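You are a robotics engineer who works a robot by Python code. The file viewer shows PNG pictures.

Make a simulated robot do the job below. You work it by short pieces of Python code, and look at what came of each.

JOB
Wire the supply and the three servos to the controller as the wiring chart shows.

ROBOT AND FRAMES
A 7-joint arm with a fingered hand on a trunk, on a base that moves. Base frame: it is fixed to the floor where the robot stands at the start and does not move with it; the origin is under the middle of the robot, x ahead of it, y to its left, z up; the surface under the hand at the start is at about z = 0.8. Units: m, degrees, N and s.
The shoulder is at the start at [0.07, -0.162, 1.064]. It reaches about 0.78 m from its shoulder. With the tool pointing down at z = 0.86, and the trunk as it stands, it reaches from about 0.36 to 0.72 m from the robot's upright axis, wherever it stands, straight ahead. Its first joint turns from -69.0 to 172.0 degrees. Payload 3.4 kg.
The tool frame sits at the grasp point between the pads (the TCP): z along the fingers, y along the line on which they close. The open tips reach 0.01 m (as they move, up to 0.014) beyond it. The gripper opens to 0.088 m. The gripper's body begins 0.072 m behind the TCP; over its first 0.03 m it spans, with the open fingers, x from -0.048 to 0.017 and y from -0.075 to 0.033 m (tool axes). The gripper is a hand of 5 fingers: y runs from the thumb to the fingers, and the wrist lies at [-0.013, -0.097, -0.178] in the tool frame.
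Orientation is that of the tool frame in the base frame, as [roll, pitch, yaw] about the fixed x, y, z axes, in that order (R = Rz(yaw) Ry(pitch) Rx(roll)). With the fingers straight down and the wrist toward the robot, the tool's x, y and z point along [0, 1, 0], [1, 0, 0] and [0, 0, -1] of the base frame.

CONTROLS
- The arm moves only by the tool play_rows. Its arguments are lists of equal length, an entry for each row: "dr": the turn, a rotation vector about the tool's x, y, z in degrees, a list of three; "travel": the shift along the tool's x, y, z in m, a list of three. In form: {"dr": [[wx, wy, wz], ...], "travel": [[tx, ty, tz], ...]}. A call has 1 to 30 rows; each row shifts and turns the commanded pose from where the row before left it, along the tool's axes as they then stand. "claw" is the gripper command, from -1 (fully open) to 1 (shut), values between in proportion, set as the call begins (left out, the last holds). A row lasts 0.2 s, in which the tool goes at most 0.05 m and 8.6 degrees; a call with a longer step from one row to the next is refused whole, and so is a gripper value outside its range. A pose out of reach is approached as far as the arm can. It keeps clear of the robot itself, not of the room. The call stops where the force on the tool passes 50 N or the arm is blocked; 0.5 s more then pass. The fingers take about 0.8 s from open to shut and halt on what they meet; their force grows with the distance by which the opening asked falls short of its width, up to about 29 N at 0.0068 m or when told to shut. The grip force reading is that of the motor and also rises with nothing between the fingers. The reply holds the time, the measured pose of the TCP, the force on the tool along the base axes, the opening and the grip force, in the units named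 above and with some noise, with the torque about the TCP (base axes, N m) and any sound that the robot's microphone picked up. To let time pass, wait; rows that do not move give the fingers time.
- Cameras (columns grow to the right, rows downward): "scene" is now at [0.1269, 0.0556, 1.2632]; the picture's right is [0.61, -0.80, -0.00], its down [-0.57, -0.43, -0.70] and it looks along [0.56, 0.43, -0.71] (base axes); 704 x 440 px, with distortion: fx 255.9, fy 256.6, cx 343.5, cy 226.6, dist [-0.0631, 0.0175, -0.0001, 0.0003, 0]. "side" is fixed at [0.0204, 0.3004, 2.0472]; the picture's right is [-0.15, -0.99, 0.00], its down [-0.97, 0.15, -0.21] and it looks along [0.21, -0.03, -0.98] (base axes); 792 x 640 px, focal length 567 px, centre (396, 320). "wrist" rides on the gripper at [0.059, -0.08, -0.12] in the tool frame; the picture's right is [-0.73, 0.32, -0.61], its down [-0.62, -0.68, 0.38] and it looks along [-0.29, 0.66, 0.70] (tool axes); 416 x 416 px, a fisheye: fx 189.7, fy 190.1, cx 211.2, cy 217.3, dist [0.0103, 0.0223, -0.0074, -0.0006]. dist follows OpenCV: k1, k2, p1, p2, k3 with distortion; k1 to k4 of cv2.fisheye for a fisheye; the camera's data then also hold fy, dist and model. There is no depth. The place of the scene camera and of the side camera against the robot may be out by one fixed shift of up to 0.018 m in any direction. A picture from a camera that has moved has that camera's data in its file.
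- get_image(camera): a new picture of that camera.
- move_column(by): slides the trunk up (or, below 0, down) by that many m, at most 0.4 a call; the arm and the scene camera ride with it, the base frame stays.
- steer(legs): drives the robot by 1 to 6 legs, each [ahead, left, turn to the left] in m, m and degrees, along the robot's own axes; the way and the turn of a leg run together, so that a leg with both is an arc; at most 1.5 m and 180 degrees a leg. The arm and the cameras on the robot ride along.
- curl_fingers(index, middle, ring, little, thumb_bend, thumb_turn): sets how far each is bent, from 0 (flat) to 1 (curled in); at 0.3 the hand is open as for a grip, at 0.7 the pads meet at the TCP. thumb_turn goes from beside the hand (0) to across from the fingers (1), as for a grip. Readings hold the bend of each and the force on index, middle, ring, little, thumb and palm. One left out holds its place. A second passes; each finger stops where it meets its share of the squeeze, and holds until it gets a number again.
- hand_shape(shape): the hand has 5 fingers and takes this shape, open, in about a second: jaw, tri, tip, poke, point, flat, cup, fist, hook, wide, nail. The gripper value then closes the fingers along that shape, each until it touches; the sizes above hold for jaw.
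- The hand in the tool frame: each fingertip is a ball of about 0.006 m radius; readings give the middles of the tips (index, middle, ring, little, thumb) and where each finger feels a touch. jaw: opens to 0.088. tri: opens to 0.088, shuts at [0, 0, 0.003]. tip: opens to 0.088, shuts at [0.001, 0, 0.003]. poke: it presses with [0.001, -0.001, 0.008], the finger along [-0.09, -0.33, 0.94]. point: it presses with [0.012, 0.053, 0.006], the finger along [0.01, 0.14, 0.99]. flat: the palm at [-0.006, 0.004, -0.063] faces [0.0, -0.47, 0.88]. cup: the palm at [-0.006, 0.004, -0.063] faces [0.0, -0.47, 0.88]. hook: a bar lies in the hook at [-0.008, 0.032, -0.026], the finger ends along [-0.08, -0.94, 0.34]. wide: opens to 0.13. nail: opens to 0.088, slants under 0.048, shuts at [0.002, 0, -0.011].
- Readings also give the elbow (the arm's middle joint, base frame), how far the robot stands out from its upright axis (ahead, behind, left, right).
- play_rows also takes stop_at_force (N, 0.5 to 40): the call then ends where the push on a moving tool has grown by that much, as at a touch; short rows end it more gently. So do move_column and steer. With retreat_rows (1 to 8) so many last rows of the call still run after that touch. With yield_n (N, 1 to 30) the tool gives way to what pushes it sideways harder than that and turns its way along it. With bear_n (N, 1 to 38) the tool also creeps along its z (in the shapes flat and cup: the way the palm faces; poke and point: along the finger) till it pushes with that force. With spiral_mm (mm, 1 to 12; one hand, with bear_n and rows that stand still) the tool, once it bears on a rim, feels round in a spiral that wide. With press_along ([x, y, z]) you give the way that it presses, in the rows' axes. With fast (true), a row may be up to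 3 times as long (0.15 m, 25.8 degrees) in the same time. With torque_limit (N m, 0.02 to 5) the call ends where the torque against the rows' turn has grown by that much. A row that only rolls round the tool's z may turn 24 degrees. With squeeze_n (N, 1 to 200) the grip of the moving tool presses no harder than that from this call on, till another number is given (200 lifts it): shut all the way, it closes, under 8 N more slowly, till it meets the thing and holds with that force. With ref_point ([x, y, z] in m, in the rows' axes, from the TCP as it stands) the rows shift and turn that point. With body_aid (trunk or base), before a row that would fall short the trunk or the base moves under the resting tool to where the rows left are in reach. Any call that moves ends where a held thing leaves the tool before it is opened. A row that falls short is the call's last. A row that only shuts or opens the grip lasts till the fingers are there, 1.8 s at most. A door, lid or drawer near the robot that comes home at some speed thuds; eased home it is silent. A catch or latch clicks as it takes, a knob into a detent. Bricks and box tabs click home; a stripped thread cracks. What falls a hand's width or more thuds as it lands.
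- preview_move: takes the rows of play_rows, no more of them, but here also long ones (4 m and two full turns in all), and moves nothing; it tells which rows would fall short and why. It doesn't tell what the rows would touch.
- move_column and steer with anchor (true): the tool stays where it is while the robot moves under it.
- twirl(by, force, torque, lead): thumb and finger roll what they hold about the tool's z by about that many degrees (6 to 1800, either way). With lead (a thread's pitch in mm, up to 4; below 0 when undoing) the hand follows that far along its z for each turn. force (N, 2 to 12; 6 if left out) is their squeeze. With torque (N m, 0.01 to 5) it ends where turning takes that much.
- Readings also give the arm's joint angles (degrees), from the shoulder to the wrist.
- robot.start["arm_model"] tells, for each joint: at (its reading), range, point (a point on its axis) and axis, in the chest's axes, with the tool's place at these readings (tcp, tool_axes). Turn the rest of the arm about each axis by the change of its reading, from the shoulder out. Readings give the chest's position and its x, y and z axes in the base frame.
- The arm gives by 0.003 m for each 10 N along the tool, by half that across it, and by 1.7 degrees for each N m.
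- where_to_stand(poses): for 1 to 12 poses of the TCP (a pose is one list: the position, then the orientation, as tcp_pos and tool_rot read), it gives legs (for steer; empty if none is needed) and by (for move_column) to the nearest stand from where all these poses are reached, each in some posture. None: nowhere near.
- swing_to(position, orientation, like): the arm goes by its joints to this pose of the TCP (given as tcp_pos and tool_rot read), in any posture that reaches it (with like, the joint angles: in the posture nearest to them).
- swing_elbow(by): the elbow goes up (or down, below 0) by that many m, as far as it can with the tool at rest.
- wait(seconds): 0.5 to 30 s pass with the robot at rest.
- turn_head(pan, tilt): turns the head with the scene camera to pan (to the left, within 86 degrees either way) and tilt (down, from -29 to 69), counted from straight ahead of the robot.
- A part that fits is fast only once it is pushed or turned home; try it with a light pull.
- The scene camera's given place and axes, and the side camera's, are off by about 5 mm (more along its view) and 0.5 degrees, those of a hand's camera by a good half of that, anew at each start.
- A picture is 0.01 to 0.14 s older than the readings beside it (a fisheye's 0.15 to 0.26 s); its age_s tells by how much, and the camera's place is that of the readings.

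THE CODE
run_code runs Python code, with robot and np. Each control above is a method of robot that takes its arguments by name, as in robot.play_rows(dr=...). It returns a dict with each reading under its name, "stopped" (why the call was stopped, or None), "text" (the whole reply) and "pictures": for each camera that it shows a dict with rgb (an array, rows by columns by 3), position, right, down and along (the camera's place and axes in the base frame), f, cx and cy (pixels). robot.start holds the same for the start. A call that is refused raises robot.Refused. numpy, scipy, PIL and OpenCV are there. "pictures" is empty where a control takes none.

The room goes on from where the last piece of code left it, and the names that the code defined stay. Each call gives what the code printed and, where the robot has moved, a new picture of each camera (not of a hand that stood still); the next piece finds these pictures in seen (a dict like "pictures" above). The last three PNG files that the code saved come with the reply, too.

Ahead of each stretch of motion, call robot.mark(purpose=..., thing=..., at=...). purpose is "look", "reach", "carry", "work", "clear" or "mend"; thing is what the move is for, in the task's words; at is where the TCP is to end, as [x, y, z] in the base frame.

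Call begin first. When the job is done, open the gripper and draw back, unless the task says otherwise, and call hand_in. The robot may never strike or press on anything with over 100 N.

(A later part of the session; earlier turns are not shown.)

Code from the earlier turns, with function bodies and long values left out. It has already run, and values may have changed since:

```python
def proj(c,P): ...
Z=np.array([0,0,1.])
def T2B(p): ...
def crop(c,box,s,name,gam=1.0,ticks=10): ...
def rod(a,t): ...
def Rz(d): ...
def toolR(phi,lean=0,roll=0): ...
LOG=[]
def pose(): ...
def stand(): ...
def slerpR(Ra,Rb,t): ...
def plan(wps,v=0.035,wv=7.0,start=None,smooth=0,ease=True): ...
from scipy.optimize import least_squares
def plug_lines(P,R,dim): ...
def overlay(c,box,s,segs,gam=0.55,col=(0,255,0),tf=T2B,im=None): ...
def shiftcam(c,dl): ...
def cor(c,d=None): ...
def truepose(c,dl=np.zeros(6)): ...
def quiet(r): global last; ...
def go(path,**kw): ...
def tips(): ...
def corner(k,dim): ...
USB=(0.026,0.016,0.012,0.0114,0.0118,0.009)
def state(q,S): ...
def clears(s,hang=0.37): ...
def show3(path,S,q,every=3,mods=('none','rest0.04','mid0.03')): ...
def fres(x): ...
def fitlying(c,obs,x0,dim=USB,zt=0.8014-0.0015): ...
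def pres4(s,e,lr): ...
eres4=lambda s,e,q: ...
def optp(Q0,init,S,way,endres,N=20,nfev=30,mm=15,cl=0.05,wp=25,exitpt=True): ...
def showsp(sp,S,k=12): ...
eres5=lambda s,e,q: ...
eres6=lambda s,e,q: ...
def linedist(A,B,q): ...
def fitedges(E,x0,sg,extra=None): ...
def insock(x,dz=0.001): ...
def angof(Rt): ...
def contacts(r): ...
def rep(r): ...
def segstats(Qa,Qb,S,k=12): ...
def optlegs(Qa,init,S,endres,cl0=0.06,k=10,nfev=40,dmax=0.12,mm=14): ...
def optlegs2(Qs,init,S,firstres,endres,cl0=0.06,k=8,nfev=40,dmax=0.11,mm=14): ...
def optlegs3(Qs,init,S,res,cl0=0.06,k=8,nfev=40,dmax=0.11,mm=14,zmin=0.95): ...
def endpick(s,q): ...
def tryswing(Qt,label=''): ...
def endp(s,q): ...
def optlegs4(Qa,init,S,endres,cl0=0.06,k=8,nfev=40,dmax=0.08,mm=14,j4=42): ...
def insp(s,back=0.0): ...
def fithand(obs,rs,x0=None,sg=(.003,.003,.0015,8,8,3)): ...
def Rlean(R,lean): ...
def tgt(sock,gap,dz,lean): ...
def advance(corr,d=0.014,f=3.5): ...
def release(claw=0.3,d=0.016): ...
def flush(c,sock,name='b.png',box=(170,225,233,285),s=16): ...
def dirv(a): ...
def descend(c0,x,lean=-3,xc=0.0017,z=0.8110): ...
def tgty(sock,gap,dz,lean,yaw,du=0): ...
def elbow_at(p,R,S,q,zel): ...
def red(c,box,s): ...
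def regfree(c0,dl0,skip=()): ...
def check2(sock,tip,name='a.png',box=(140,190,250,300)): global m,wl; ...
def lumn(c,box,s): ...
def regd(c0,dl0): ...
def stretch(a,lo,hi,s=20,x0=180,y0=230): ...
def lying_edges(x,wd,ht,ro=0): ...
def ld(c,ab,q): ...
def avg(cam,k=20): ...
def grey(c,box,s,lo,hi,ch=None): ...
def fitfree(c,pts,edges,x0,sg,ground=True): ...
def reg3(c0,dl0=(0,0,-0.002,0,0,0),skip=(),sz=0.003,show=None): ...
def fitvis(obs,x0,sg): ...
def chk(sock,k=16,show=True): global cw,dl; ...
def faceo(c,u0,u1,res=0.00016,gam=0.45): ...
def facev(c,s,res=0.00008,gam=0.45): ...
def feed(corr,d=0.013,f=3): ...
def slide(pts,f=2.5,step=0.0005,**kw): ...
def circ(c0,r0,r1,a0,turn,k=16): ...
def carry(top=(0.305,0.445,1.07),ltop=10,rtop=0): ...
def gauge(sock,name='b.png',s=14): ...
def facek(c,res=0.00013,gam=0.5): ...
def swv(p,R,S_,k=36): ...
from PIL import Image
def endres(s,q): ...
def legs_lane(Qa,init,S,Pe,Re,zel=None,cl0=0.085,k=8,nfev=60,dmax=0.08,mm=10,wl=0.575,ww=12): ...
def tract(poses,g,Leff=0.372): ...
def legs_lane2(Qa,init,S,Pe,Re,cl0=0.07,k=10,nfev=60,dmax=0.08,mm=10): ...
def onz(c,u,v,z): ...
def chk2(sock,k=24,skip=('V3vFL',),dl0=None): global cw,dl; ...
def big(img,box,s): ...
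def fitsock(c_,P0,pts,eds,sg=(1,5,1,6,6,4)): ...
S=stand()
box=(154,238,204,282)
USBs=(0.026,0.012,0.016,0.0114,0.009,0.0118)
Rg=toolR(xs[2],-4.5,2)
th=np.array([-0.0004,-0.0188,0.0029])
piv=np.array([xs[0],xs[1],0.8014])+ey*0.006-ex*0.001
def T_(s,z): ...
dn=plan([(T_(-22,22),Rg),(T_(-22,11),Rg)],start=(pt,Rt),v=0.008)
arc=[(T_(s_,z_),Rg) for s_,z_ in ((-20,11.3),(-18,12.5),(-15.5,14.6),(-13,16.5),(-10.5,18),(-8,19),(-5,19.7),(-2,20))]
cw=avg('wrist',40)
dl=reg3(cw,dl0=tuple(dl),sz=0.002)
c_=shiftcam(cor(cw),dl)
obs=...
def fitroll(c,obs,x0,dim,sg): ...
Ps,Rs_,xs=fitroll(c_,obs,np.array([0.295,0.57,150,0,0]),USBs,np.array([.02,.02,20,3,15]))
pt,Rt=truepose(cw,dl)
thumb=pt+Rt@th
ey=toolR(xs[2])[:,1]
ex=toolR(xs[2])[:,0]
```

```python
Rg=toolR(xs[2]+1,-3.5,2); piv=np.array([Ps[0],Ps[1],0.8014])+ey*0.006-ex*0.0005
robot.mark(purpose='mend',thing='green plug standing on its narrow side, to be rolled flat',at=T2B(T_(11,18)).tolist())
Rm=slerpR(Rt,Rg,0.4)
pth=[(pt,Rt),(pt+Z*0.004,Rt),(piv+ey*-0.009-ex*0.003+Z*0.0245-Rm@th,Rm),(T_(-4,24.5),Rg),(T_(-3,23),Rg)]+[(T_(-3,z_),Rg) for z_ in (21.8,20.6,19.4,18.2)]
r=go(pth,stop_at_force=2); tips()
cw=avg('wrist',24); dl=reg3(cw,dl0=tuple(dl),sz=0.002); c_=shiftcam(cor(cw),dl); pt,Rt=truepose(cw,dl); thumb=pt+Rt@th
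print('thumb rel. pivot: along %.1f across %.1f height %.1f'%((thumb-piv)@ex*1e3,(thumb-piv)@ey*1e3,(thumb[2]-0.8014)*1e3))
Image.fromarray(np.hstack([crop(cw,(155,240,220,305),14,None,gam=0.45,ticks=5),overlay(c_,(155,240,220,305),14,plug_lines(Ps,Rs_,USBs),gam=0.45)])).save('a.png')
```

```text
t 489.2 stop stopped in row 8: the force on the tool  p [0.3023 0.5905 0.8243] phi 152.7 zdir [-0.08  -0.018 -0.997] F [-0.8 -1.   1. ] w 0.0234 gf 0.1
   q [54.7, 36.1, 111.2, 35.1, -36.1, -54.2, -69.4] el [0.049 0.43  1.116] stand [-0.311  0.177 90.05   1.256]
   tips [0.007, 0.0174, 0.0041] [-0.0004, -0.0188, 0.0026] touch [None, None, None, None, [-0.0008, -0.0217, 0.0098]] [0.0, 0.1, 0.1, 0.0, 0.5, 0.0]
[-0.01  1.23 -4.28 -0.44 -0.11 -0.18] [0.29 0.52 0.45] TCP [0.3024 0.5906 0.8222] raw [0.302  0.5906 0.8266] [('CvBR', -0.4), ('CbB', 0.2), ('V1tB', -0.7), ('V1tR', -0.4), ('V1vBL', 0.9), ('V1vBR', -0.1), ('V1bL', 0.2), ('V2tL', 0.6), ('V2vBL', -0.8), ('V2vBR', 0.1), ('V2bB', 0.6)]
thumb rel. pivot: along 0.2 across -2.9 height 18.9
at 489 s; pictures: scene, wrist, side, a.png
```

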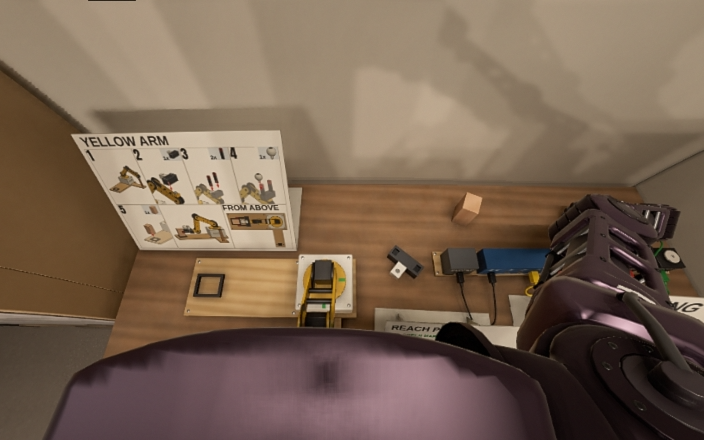

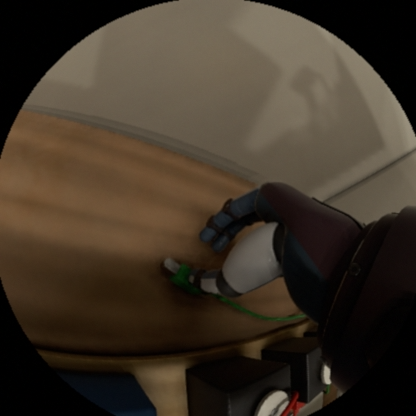

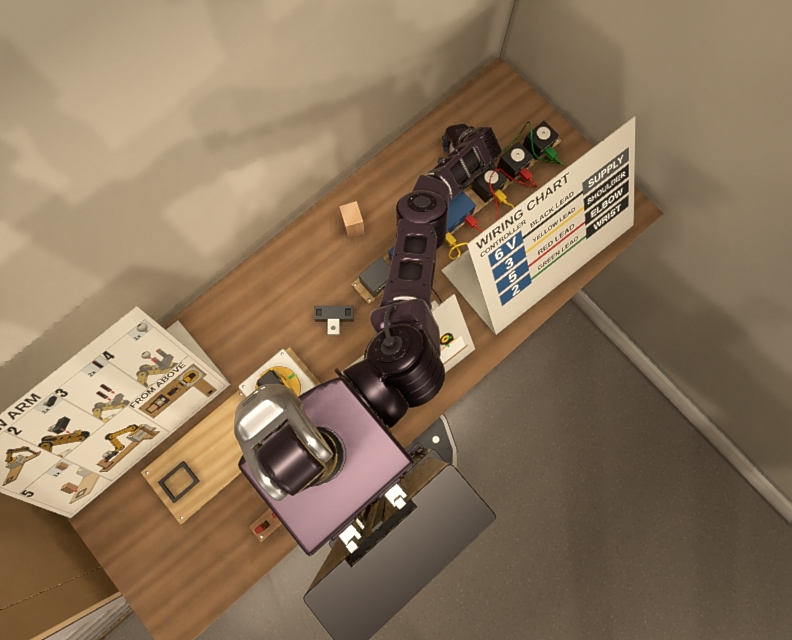

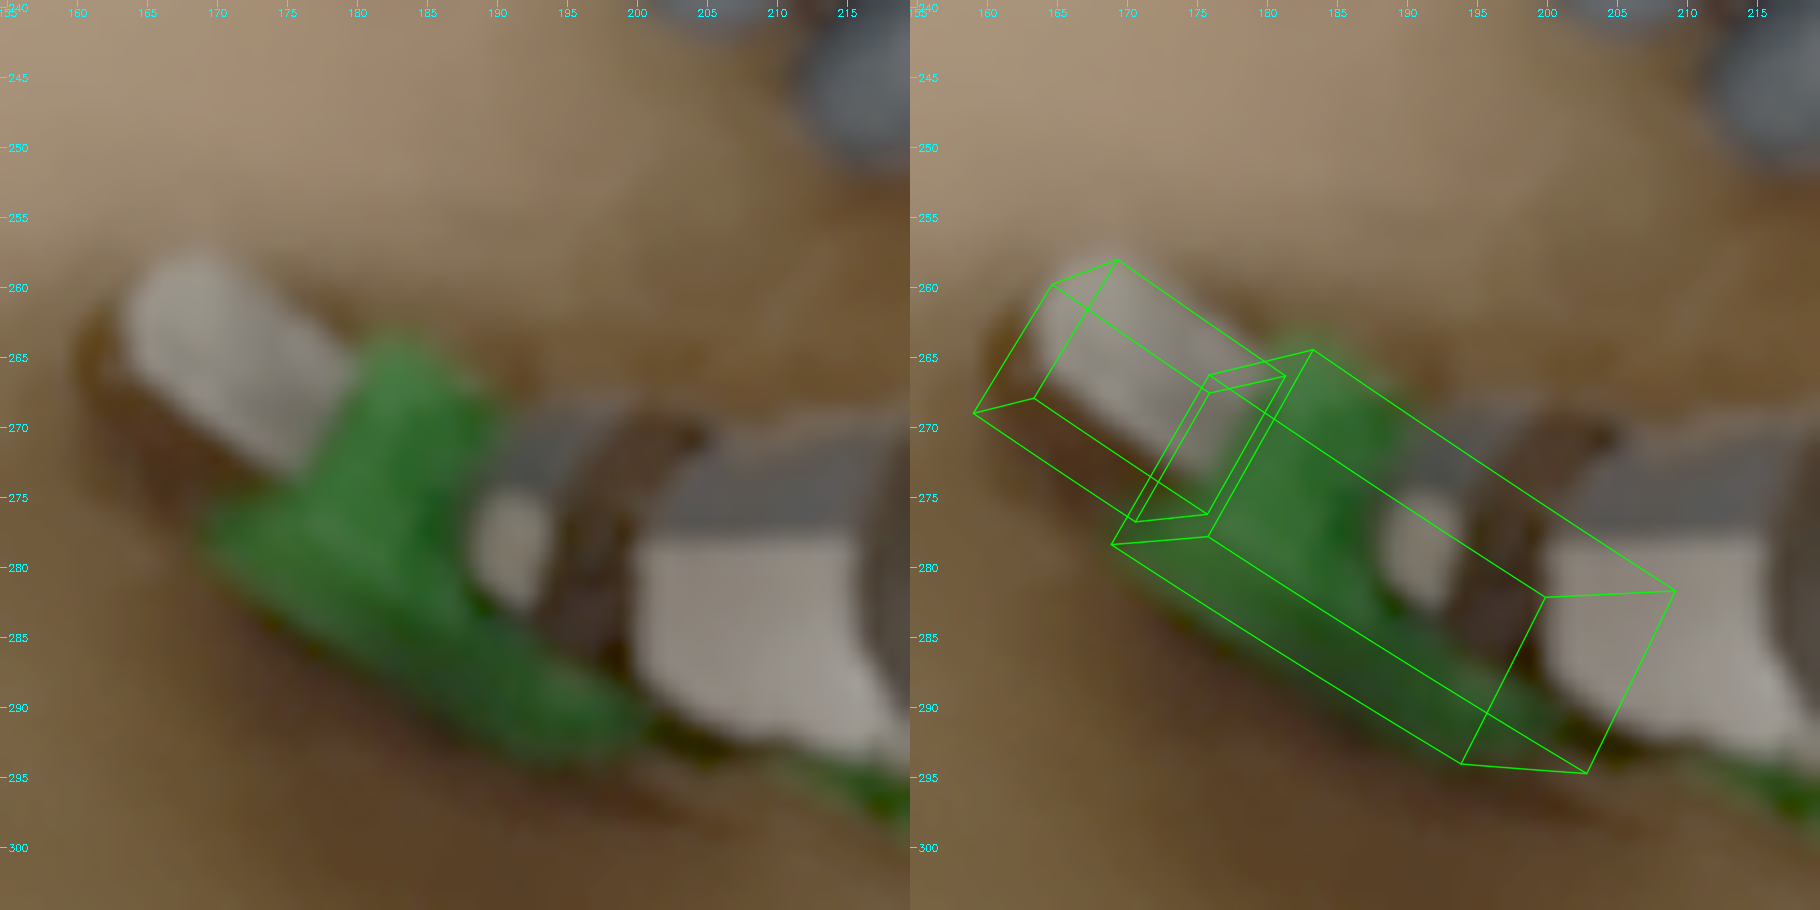

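```python
p,R=pose()
r=go([(p,R),(p+Z*0.002+ey*0.0005,R),(p+Z*0.002+ey*0.0035,R),(p+ey*0.0038-Z*0.0004,R)]); tips()
p,R=pose()
pth=[(p,R),(p,R)]+[(p+ey*s_*1e-3+Z*z_*1e-3,R) for s_,z_ in ((1.5,0),(3,0),(4.5,0),(6,0),(7.5,-0.1),(9,-0.3),(10.5,-0.6),(12,-1.0),(13.5,-1.5),(15,-2.0),(15,-2.0))]
r=go(pth,bear_n=2.5,press_along=(R.T@-Z).round(4).tolist()); tips(); print(((pose()[0]-p)*1000).round(1))
cw=avg('wrist',40); dl=reg3(cw,dl0=tuple(dl),sz=0.002); c_=shiftcam(cor(cw),dl); pt,Rt=truepose(cw,dl); thumb=pt+Rt@th
print('thumb rel. pivot: along %.1f across %.1f height %.1f'%((thumb-piv)@ex*1e3,(thumb-piv)@ey*1e3,(thumb[2]-0.8014)*1e3))
crop(cw,(150,235,230,315),13,'a.png',gam=0.45,ticks=5)
```

```text
t 490.1 stop  p [0.3045 0.5942 0.8252] phi 152.8 zdir [-0.079 -0.016 -0.997] F [-0.5 -0.4 -0.3] w 0.0221 gf 0.0
   q [54.1, 37.4, 110.8, 31.6, -36.7, -52.8, -67.4] el [0.057 0.427 1.113] stand [-0.311  0.177 90.05   1.256]
   tips [0.007, 0.0174, 0.0041] [-0.0004, -0.0188, 0.0026] touch None [0.0, 0.1, 0.0, 0.0, 0.0, 0.0]
t 492.7 stop  p [0.309  0.6031 0.8238] phi 152.5 zdir [-0.079 -0.016 -0.997] F [1.3 0.9 4.1] w 0.023 gf 0.1
   q [51.6, 42.8, 109.6, 18.2, -38.9, -47.5, -59.9] el [0.076 0.406 1.116] stand [-0.312  0.178 90.05   1.253]
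   tips [0.007, 0.0174, 0.0041] [0.0, -0.0184, 0.0019] touch [None, None, None, None, [0.0028, -0.02, 0.009]] [0.0, 0.1, 0.0, 0.0, 3.8, 0.0]
[ 4.4  8.9 -1.4]
[-1.08  1.15 -1.95 -0.18 -0.11 -0.38] [0.33 0.42 0.41] TCP [0.3096 0.6036 0.8217] raw [0.3101 0.6034 0.8236] [('CvBR', -0.6), ('V1tB', -0.2), ('V1tR', -0.5), ('V1vBL', 0.7), ('V1vBR', -0.1), ('V1bL', 0.3), ('V2tB', -0.8), ('V2tL', 0.8), ('V2vBL', -0.9), ('V2vBR', 0.3), ('V2bB', 0.6), ('V3vBL', -0.0), ('V3bB', 0.4)]
thumb rel. pivot: along 0.1 across 12.0 height 18.4
at 494 s; pictures: scene, wrist, side, a.png
```

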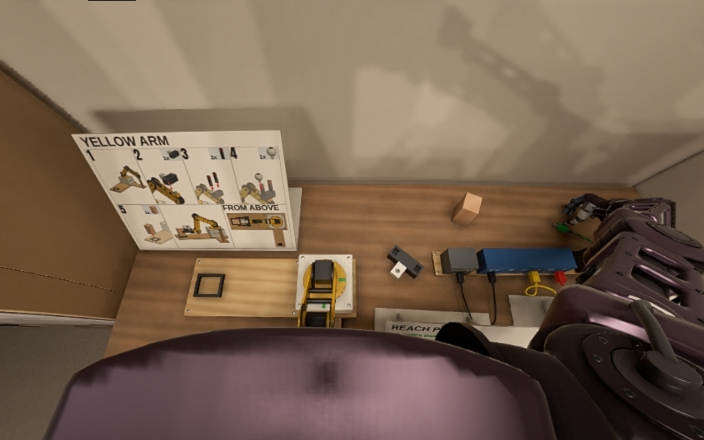

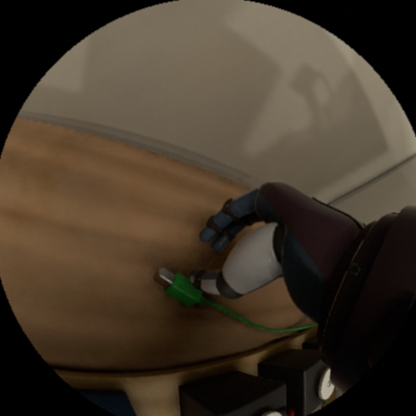

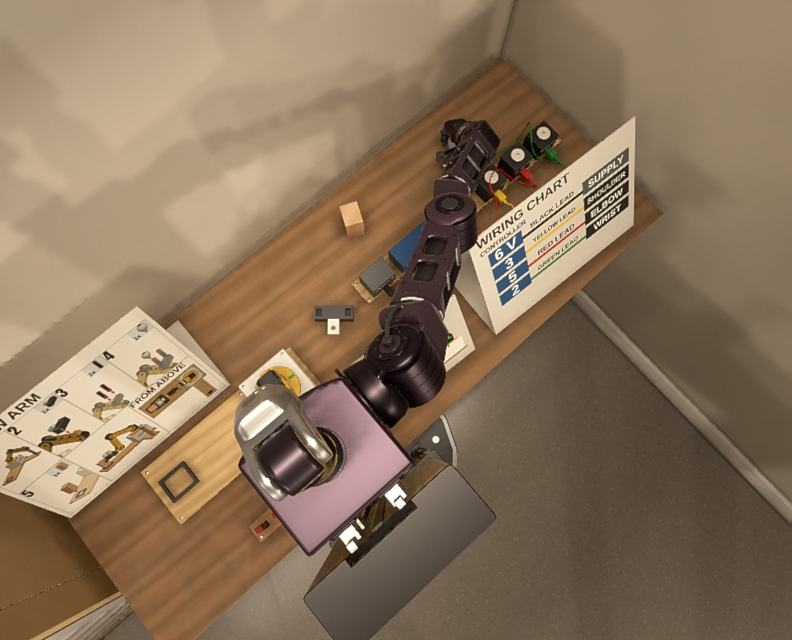

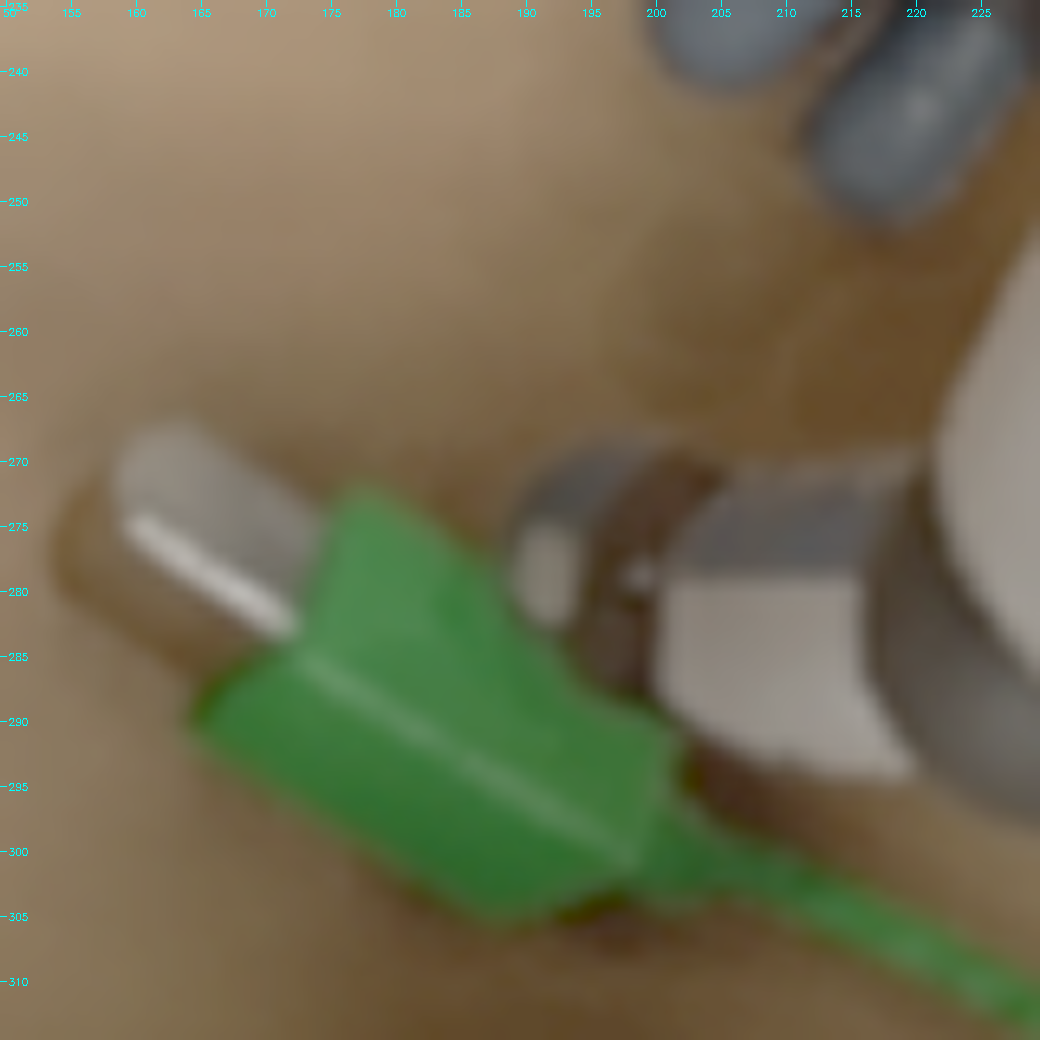

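```python
print(LOG[-1]['text'][:400])
obs=[(('b',1,1,1),(171.8,284.8)),(('b',1,-1,1),(177.2,270.6)),(('b',-1,-1,1),(203.0,290.6)),(('b',-1,1,1),(198.6,301.8)),(('b',1,1,-1),(163.2,290.4)),(('b',-1,1,-1),(188.0,306.6)),(('t',1,-1,1),(163.8,266.0)),(('t',1,1,1),(158.8,274.4)),(('t',1,1,-1),(152.6,279.0))]
for dz_ in (0,-0.002):
    d_=np.array([0,0,dz_,0,0,0.]); c2=shiftcam(cor(cw),d_)
    P2,R2,x2=fitroll(c2,obs,np.array([0.297,0.578,152,0,20]),USBs,np.array([.02,.02,20,3,30]))
    pt,Rt=truepose(cw,d_); ey2=toolR(x2[2])[:,1]; tc=pt+Rt@np.array(last['touch'][4]); pv2=P2+R2@np.array([0,-0.006,-0.008])
    print('   contact rel pivot: across %.1f height %.1f; in plug'%((tc-pv2)@ey2*1e3,(tc[2]-0.8014)*1e3),(R2.T@(tc-P2)*1e3).round(1))
Image.fromarray(overlay(c2,(148,260,212,312),15,plug_lines(P2,R2,USBs),gam=0.45)).save('a.png')
print(np.round(clears(state(np.array(last['joint angles']),stand()))[:2],3))
cc=avg('scene',24); crop(cc,(545,195,605,250),18,'b.png',gam=0.5,ticks=5)
```

```text
clock: 492.7
tcp_pos: [0.6749, 0.0611, 0.8238]
tool_rot: [-177.1, -3.6, 94.8]
wrist_force: [1.5, -0.6, 4.1]
wrist_torque: [-0.02, 0.07, 0.03]
width: 0.023
finger_force: 0.1
shape: tri
bend: [0.58, 0.59, 0.95, 0.96, 0.6, 1.0]
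finger forces: [0.0, 0.1, 0.0, 0.0, 3.8, 0.0]
fingertips: [[0.007, 0.0174, 0.0041], [-0.0075, 0.0171, 0.0026], [-0.0205, -0.0049, -0.0469], [-0.0304, -0.0065, -0.0519], [0.0, 
[0.2951 0.5757 0.8106] [149.5   0.   13.5] cost 8.1
   contact rel pivot: across 6.9 height 14.4; in plug [ 3.2 -9.4  7.6]
[0.2943 0.5755 0.8105] [149.6   0.   12.8] cost 11.5
   contact rel pivot: across 7.3 height 12.4; in plug [  2.6 -10.4   5.7]
[0.019 0.189]
at 494 s; pictures: a.png, b.png
```

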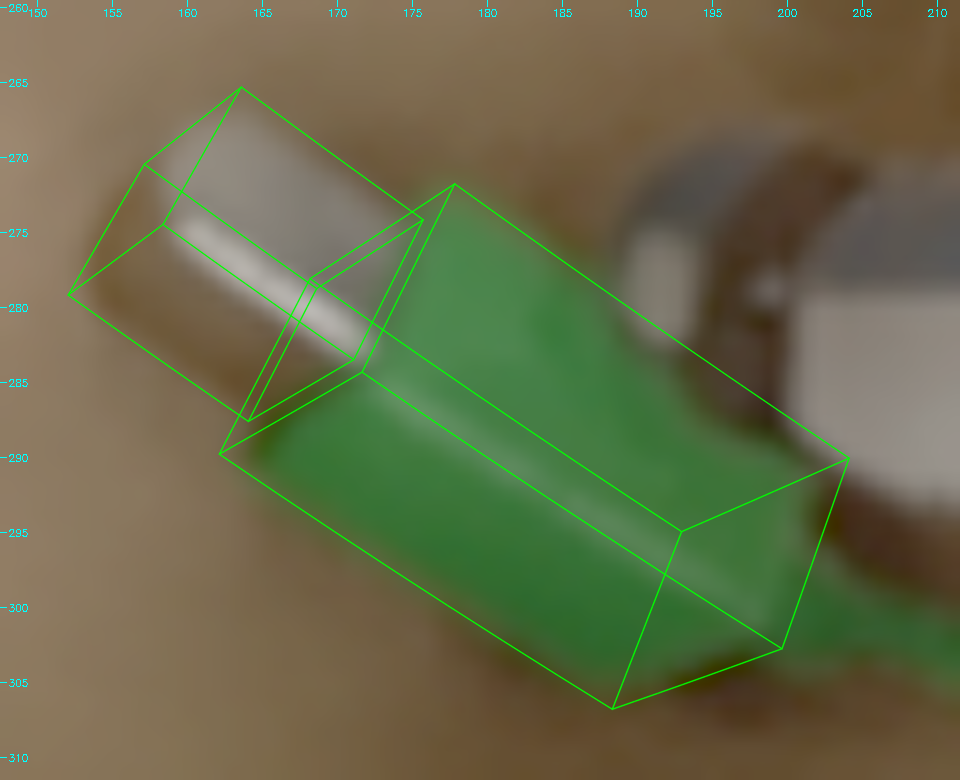

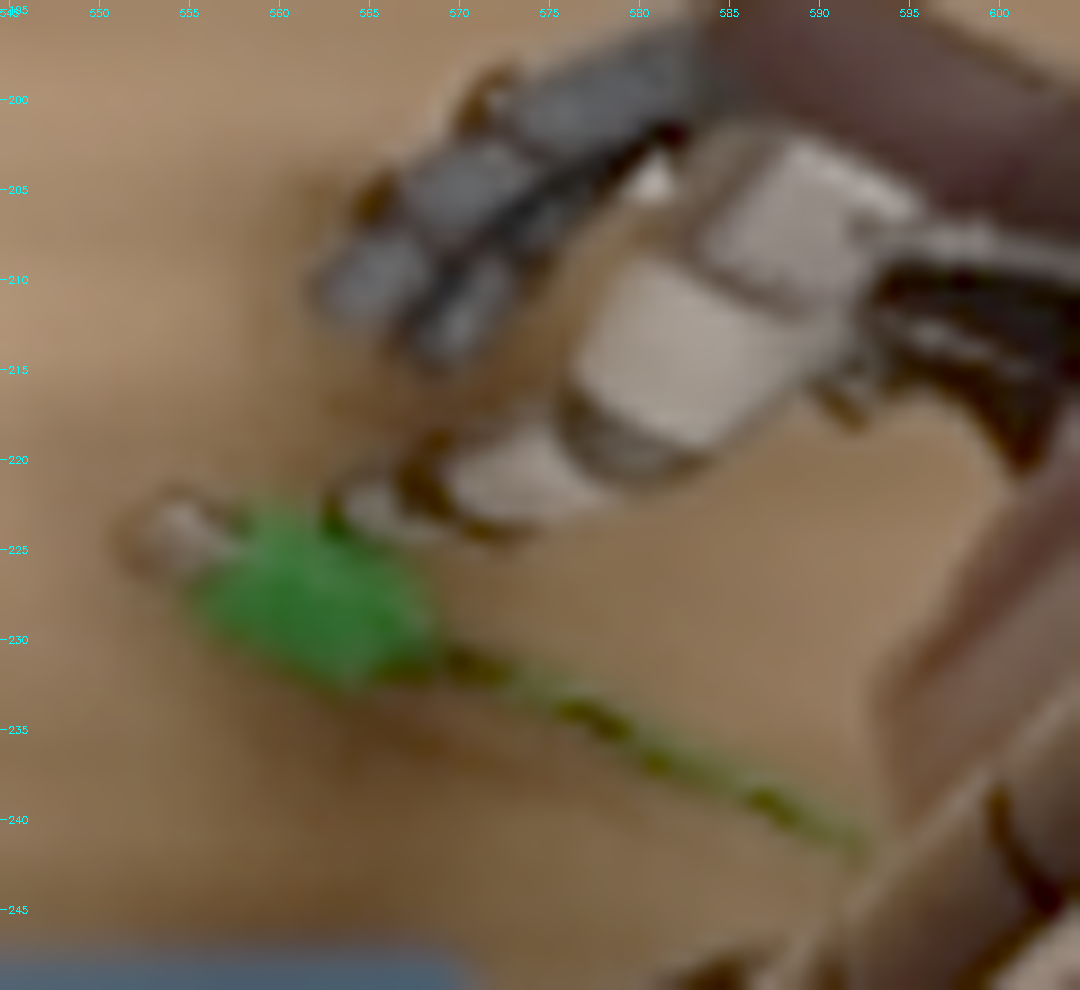

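```python
p,R=pose(); pt,Rt=truepose(cw,np.zeros(6))
ey=toolR(x2[2])[:,1]; ex=toolR(x2[2])[:,0]; piv=np.array([pv2[0],pv2[1],0.8014])+np.array([0.0006,0.0002,0])
Rg=toolR(x2[2],-4.5,0); fg=np.array([0.0,0.019,0.009])
def F_(s,z): return piv+ey*s*1e-3+Z*z*1e-3-Rg@fg
print(F_(-4,21).round(4),pt.round(4))
robot.mark(purpose='mend',thing='green plug standing on its narrow side, to be rolled flat',at=T2B(F_(-4,20)).tolist())
pth=[(pt,Rt),(pt-ey*0.002+Z*0.002,Rt),(pt-ey*0.005+Z*0.006,Rt)]+plan([(F_(5,23),Rg),(F_(-4,20.5),Rg)],start=(pt-ey*0.005+Z*0.006,Rt),v=0.014,smooth=4)[1:]
r=go(pth); tips()
cw=avg('wrist',40); c_=cor(cw); pt,Rt=truepose(cw); dl=reg3(cw,dl0=tuple(dl),sz=0.002)
crop(cw,(165,205,245,285),13,'a.png',gam=0.45,ticks=5)
```

```text
[0.286  0.5591 0.8314] [0.3101 0.6034 0.8236]
t 496.1 stop  p [0.2856 0.5586 0.8308] phi 149.5 zdir [-0.071  0.044 -0.996] F [-1.   0.1  0.5] w 0.0232 gf 0.0
   q [55.5, 27.3, 111.2, 58.1, -25.5, -64.0, -78.6] el [0.014 0.457 1.1  ] stand [-0.311  0.177 90.05   1.259]
   tips [0.007, 0.0174, 0.0041] [-0.0004, -0.0187, 0.0025] touch None [0.1, 0.0, 0.1, 0.0, 0.0, 0.0]
[-0.39 -1.97 -2.17  0.14  0.04  0.  ] [0.22 0.23 0.32] TCP [0.2859 0.559  0.8279] raw [0.2864 0.5606 0.83  ] [('CtB', 0.4), ('CtR', 0.1), ('CvBR', 0.2), ('CbB', -0.2), ('V1tF', 0.1), ('V1tB', -0.2), ('V1tL', -0.3), ('V1tR', -0.1), ('V1vFL', -0.5), ('V1vBL', 0.3), ('V1bL', 0.3)]
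at 496 s; pictures: scene, wrist, side, a.png
```

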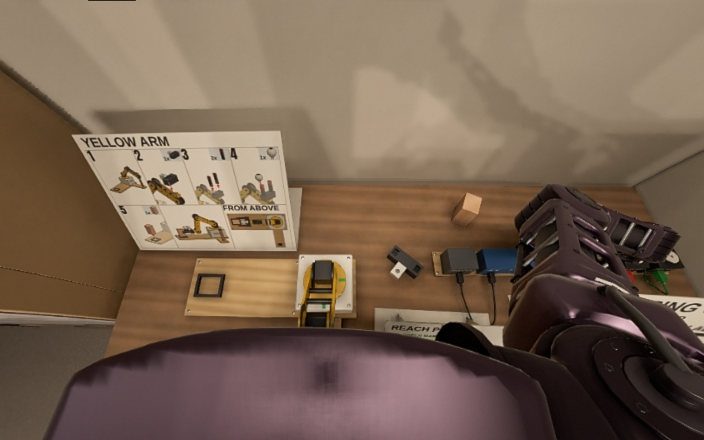

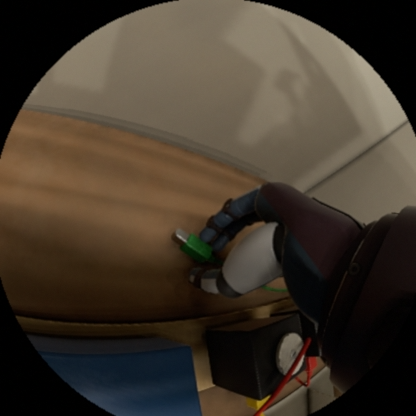

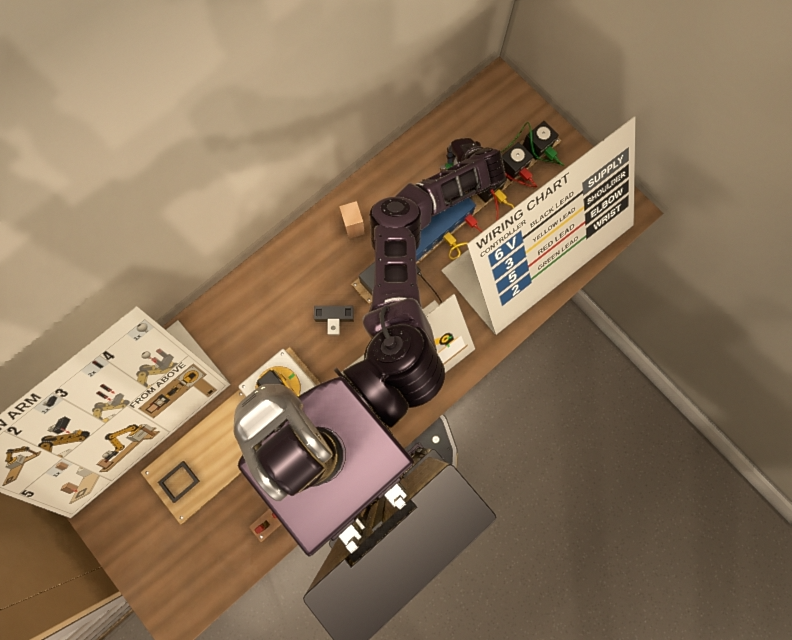

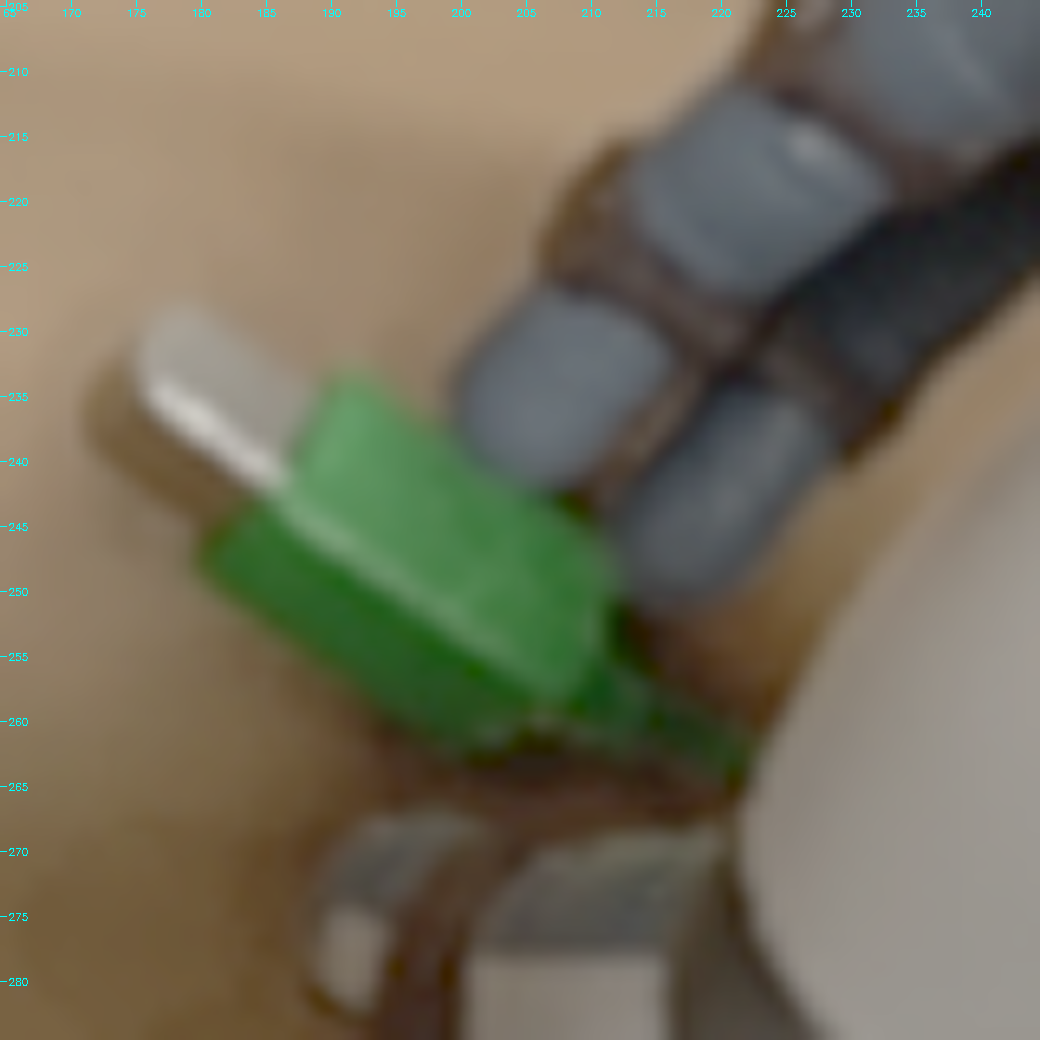

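```python
obs=[(('b',1,1,1),(185.8,244.0)),(('b',1,-1,1),(191.6,231.6)),(('b',-1,-1,1),(213.0,247.6)),(('b',-1,1,1),(207.4,259.8)),(('b',1,1,-1),(179.0,247.8)),(('b',-1,1,-1),(199.6,263.0)),(('t',1,-1,1),(179.4,226.6)),(('t',1,1,1),(174.8,234.6)),(('t',1,1,-1),(170.0,238.2))]
for d_ in (np.zeros(6),dl):
    c2=shiftcam(cor(cw),d_); P2,R2,x2=fitroll(c2,obs,np.array([0.294,0.575,150,0,0]),USBs,np.array([.02,.02,20,3,10]))
    pt,Rt=truepose(cw,d_); ey=toolR(x2[2])[:,1]; ex=toolR(x2[2])[:,0]; piv=np.array([P2[0],P2[1],0.8014])+ey*0.006; f_=pt+Rt@fg-piv
    print('   fingers rel pivot: along %.1f across %.1f height %.1f'%(f_@ex*1e3,f_@ey*1e3,f_[2]*1e3))
Image.fromarray(overlay(c2,(165,220,225,270),16,plug_lines(P2,R2,USBs),gam=0.45)).save('a.png')
```

```text
[0.2886 0.5733 0.8103] [149.3   1.7  -5.2] cost 10.1
   fingers rel pivot: along -3.7 across 1.0 height 19.7
[0.2869 0.5708 0.8104] [149.7   2.2  -5.5] cost 13.2
   fingers rel pivot: along -4.4 across 2.3 height 17.6
at 496 s; pictures: a.png
```

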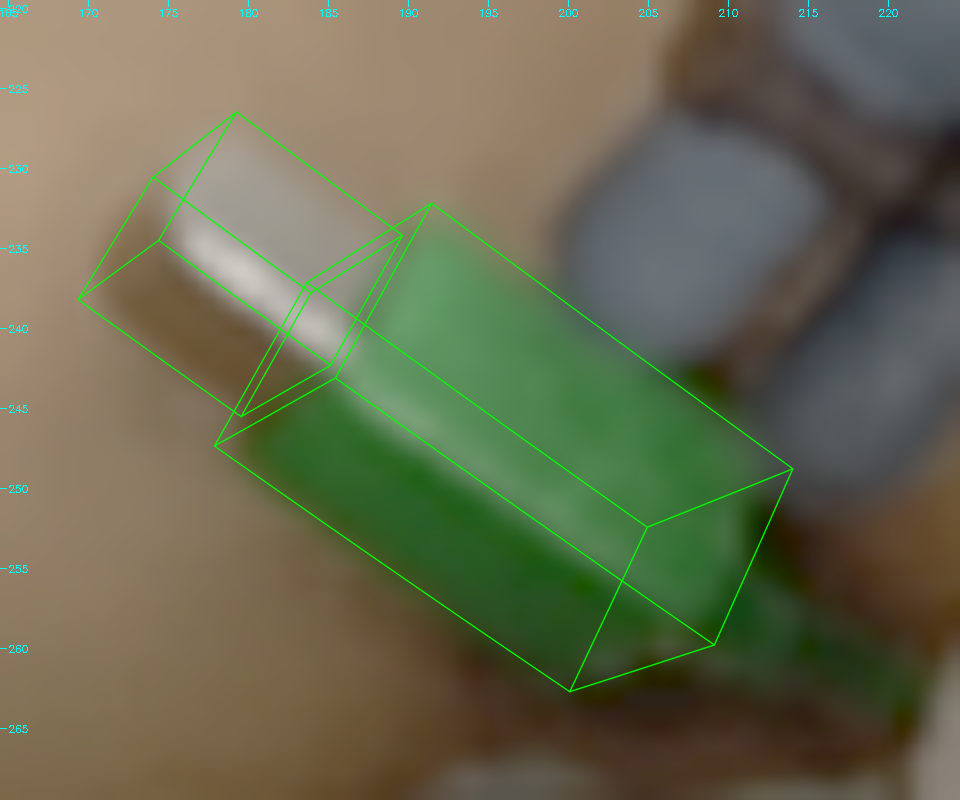

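```python
p,R=pose(); d=ex*0.004-ey*0.006
pth=[(p,R),(p+d*0.5+Z*0.0005,R),(p+d,R)]+[(p+d-Z*z_*1e-3,R) for z_ in (1.2,2.4,3.6,4.8,6.0,7.2)]
r=go(pth,stop_at_force=2); tips()
cw=avg('wrist',40); c_=cor(cw)
crop(cw,(165,210,245,290),13,'a.png',gam=0.45,ticks=5)
```

```text
t 498.0 stop stopped in row 7: the force on the tool  p [0.2783 0.5552 0.8266] phi 149.5 zdir [-0.072  0.042 -0.996] F [ 0.3 -0.3  0.6] w 0.0233 gf 0.1
   q [55.3, 25.8, 111.4, 60.7, -24.4, -64.9, -79.7] el [0.004 0.462 1.097] stand [-0.312  0.177 90.05   1.259]
   tips [0.007, 0.0174, 0.0041] [-0.0004, -0.0187, 0.0025] touch [None, [-0.0107, 0.0164, 0.0106], None, None, None] [0.0, 0.3, 0.0, 0.1, 0.0, 0.1]
at 498 s; pictures: scene, wrist, side, a.png
```

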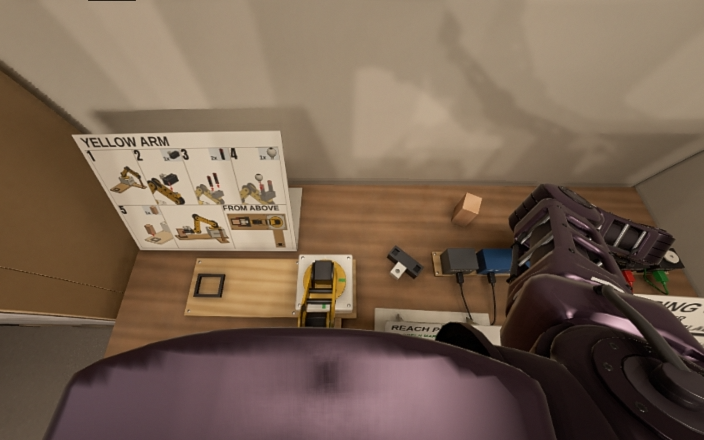

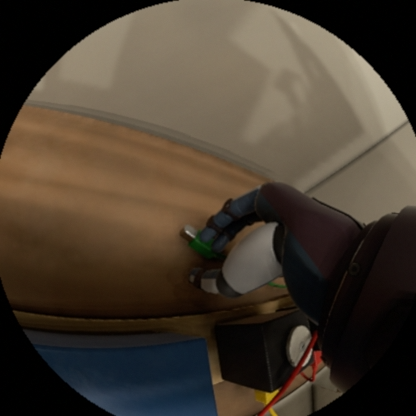

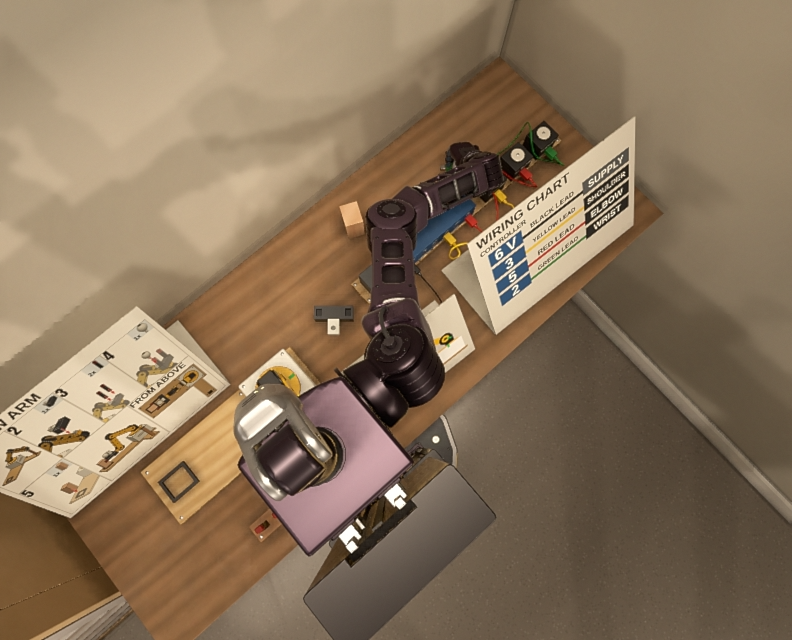

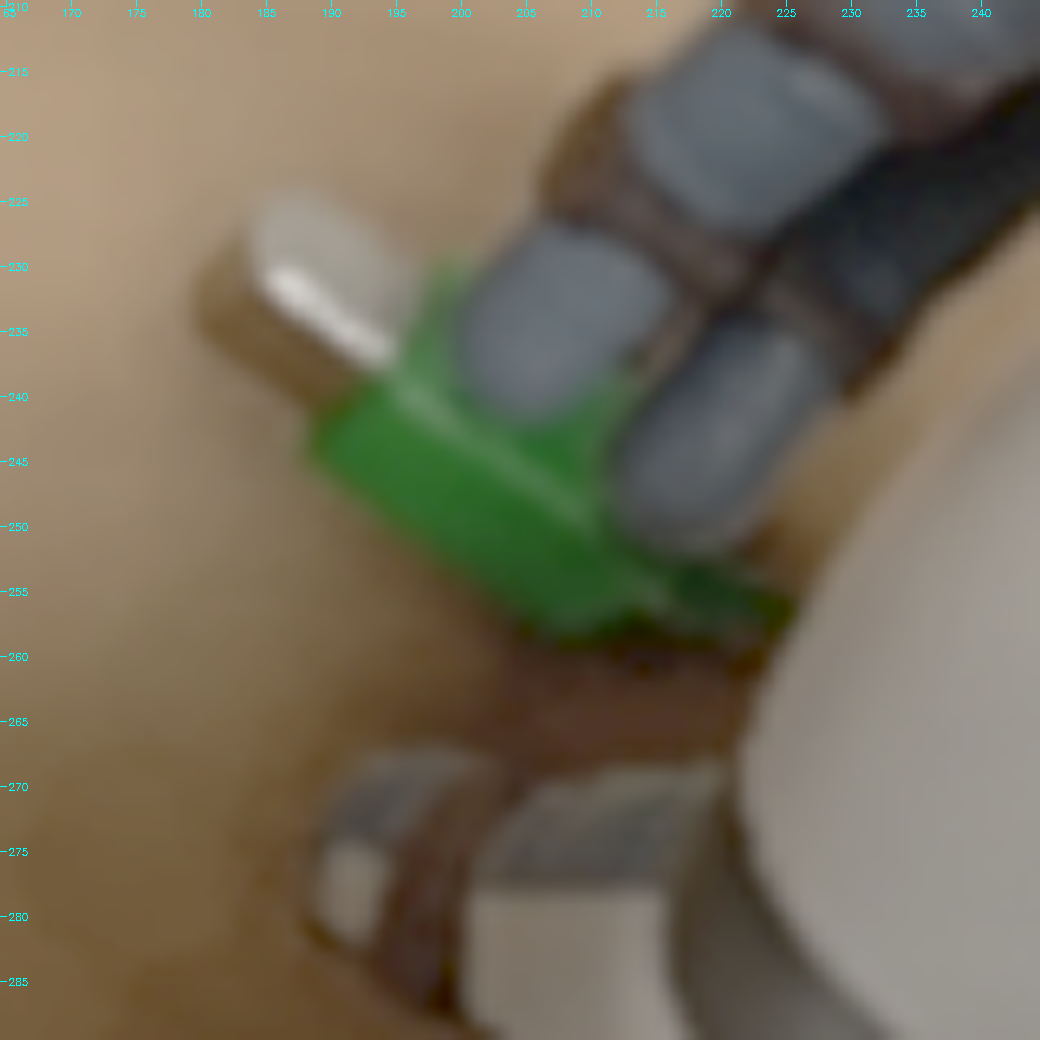

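```python
import inspect
print(ex,ey,piv,P2,x2)
print(pose())
```

```text
[-0.8632  0.5049  0.    ] [0.5049 0.8632 0.    ] [0.2899 0.576  0.8014] [0.2869 0.5708 0.8104] [  0.2869   0.5708 149.6739   2.2194  -5.4944]
(array([0.2783, 0.5552, 0.8266]), array([[-0.8586,  0.5075, -0.0721],
       [ 0.5058,  0.8616,  0.0425],
       [ 0.0837,  0.    , -0.9965]]))
at 498 s; pictures: none, as the robot has not moved
```

```python
cw=avg('wrist',10); cs=avg('scene',10)
crop(cw,(130,170,290,330),6,'w.png',0.8)
pp=proj(cs,T2B(np.array([0.288,0.572,0.81]))[None])[0]; print(pp)
x,y=int(pp[0]),int(pp[1])
crop(cs,(max(0,x-60),max(0,y-50),x+70,y+50),8,'s.png',0.8)
Image.fromarray(cs['rgb']).resize((1408,880)).save('sf.png')
print(last['text'])
```

```text
[562.9764 226.1172]
clock: 498.0
tcp_pos: [0.618, 0.0614, 0.8266]
tool_rot: [180.0, -4.8, 91.8]
wrist_force: [-0.1, -0.4, 0.6]
wrist_torque: [-0.02, -0.02, 0.01]
width: 0.0233
finger_force: 0.1
shape: tri
bend: [0.58, 0.59, 0.95, 0.96, 0.59, 1.0]
finger forces: [0.0, 0.3, 0.0, 0.1, 0.0, 0.1]
fingertips: [[0.007, 0.0174, 0.0041], [-0.0075, 0.0171, 0.0026], [-0.0205, -0.0049, -0.0469], [-0.0304, -0.0065, -0.0519], [-0.0004, -0.0187, 0.0025]]
touch: [-, [-0.0107, 0.0164, 0.0106], -, -, -]
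joint angles: [55.3, 25.8, 111.4, 60.7, -24.4, -64.9, -79.7]
elbow: [0.3922, 0.2436, 1.0966]
joints allow a turn about the tool's z of: [50.0, -30.0]
trunk travel left (down, up): [-0.744, 0.196]
robot x, y, heading: [-0.0199, 0.3621, 32.4]
stands out: [0.421, 0.261, 0.261, 0.653]
chest position: [-0.017, 0.3578, 1.2586]
chest axes: [[0.8448, 0.5351, -0.0005], [-0.5351, 0.8448, 0.0023], [0.0016, -0.0017, 1.0]]
head pan, tilt: [0.0, 65.9]
stops so far: 1
stopped in row 7: the force on the tool changed by as much as was asked; the commanded pose now lies on the row's line, as far along as the tool got
at 498 s; pictures: w.png, s.png, sf.png
```

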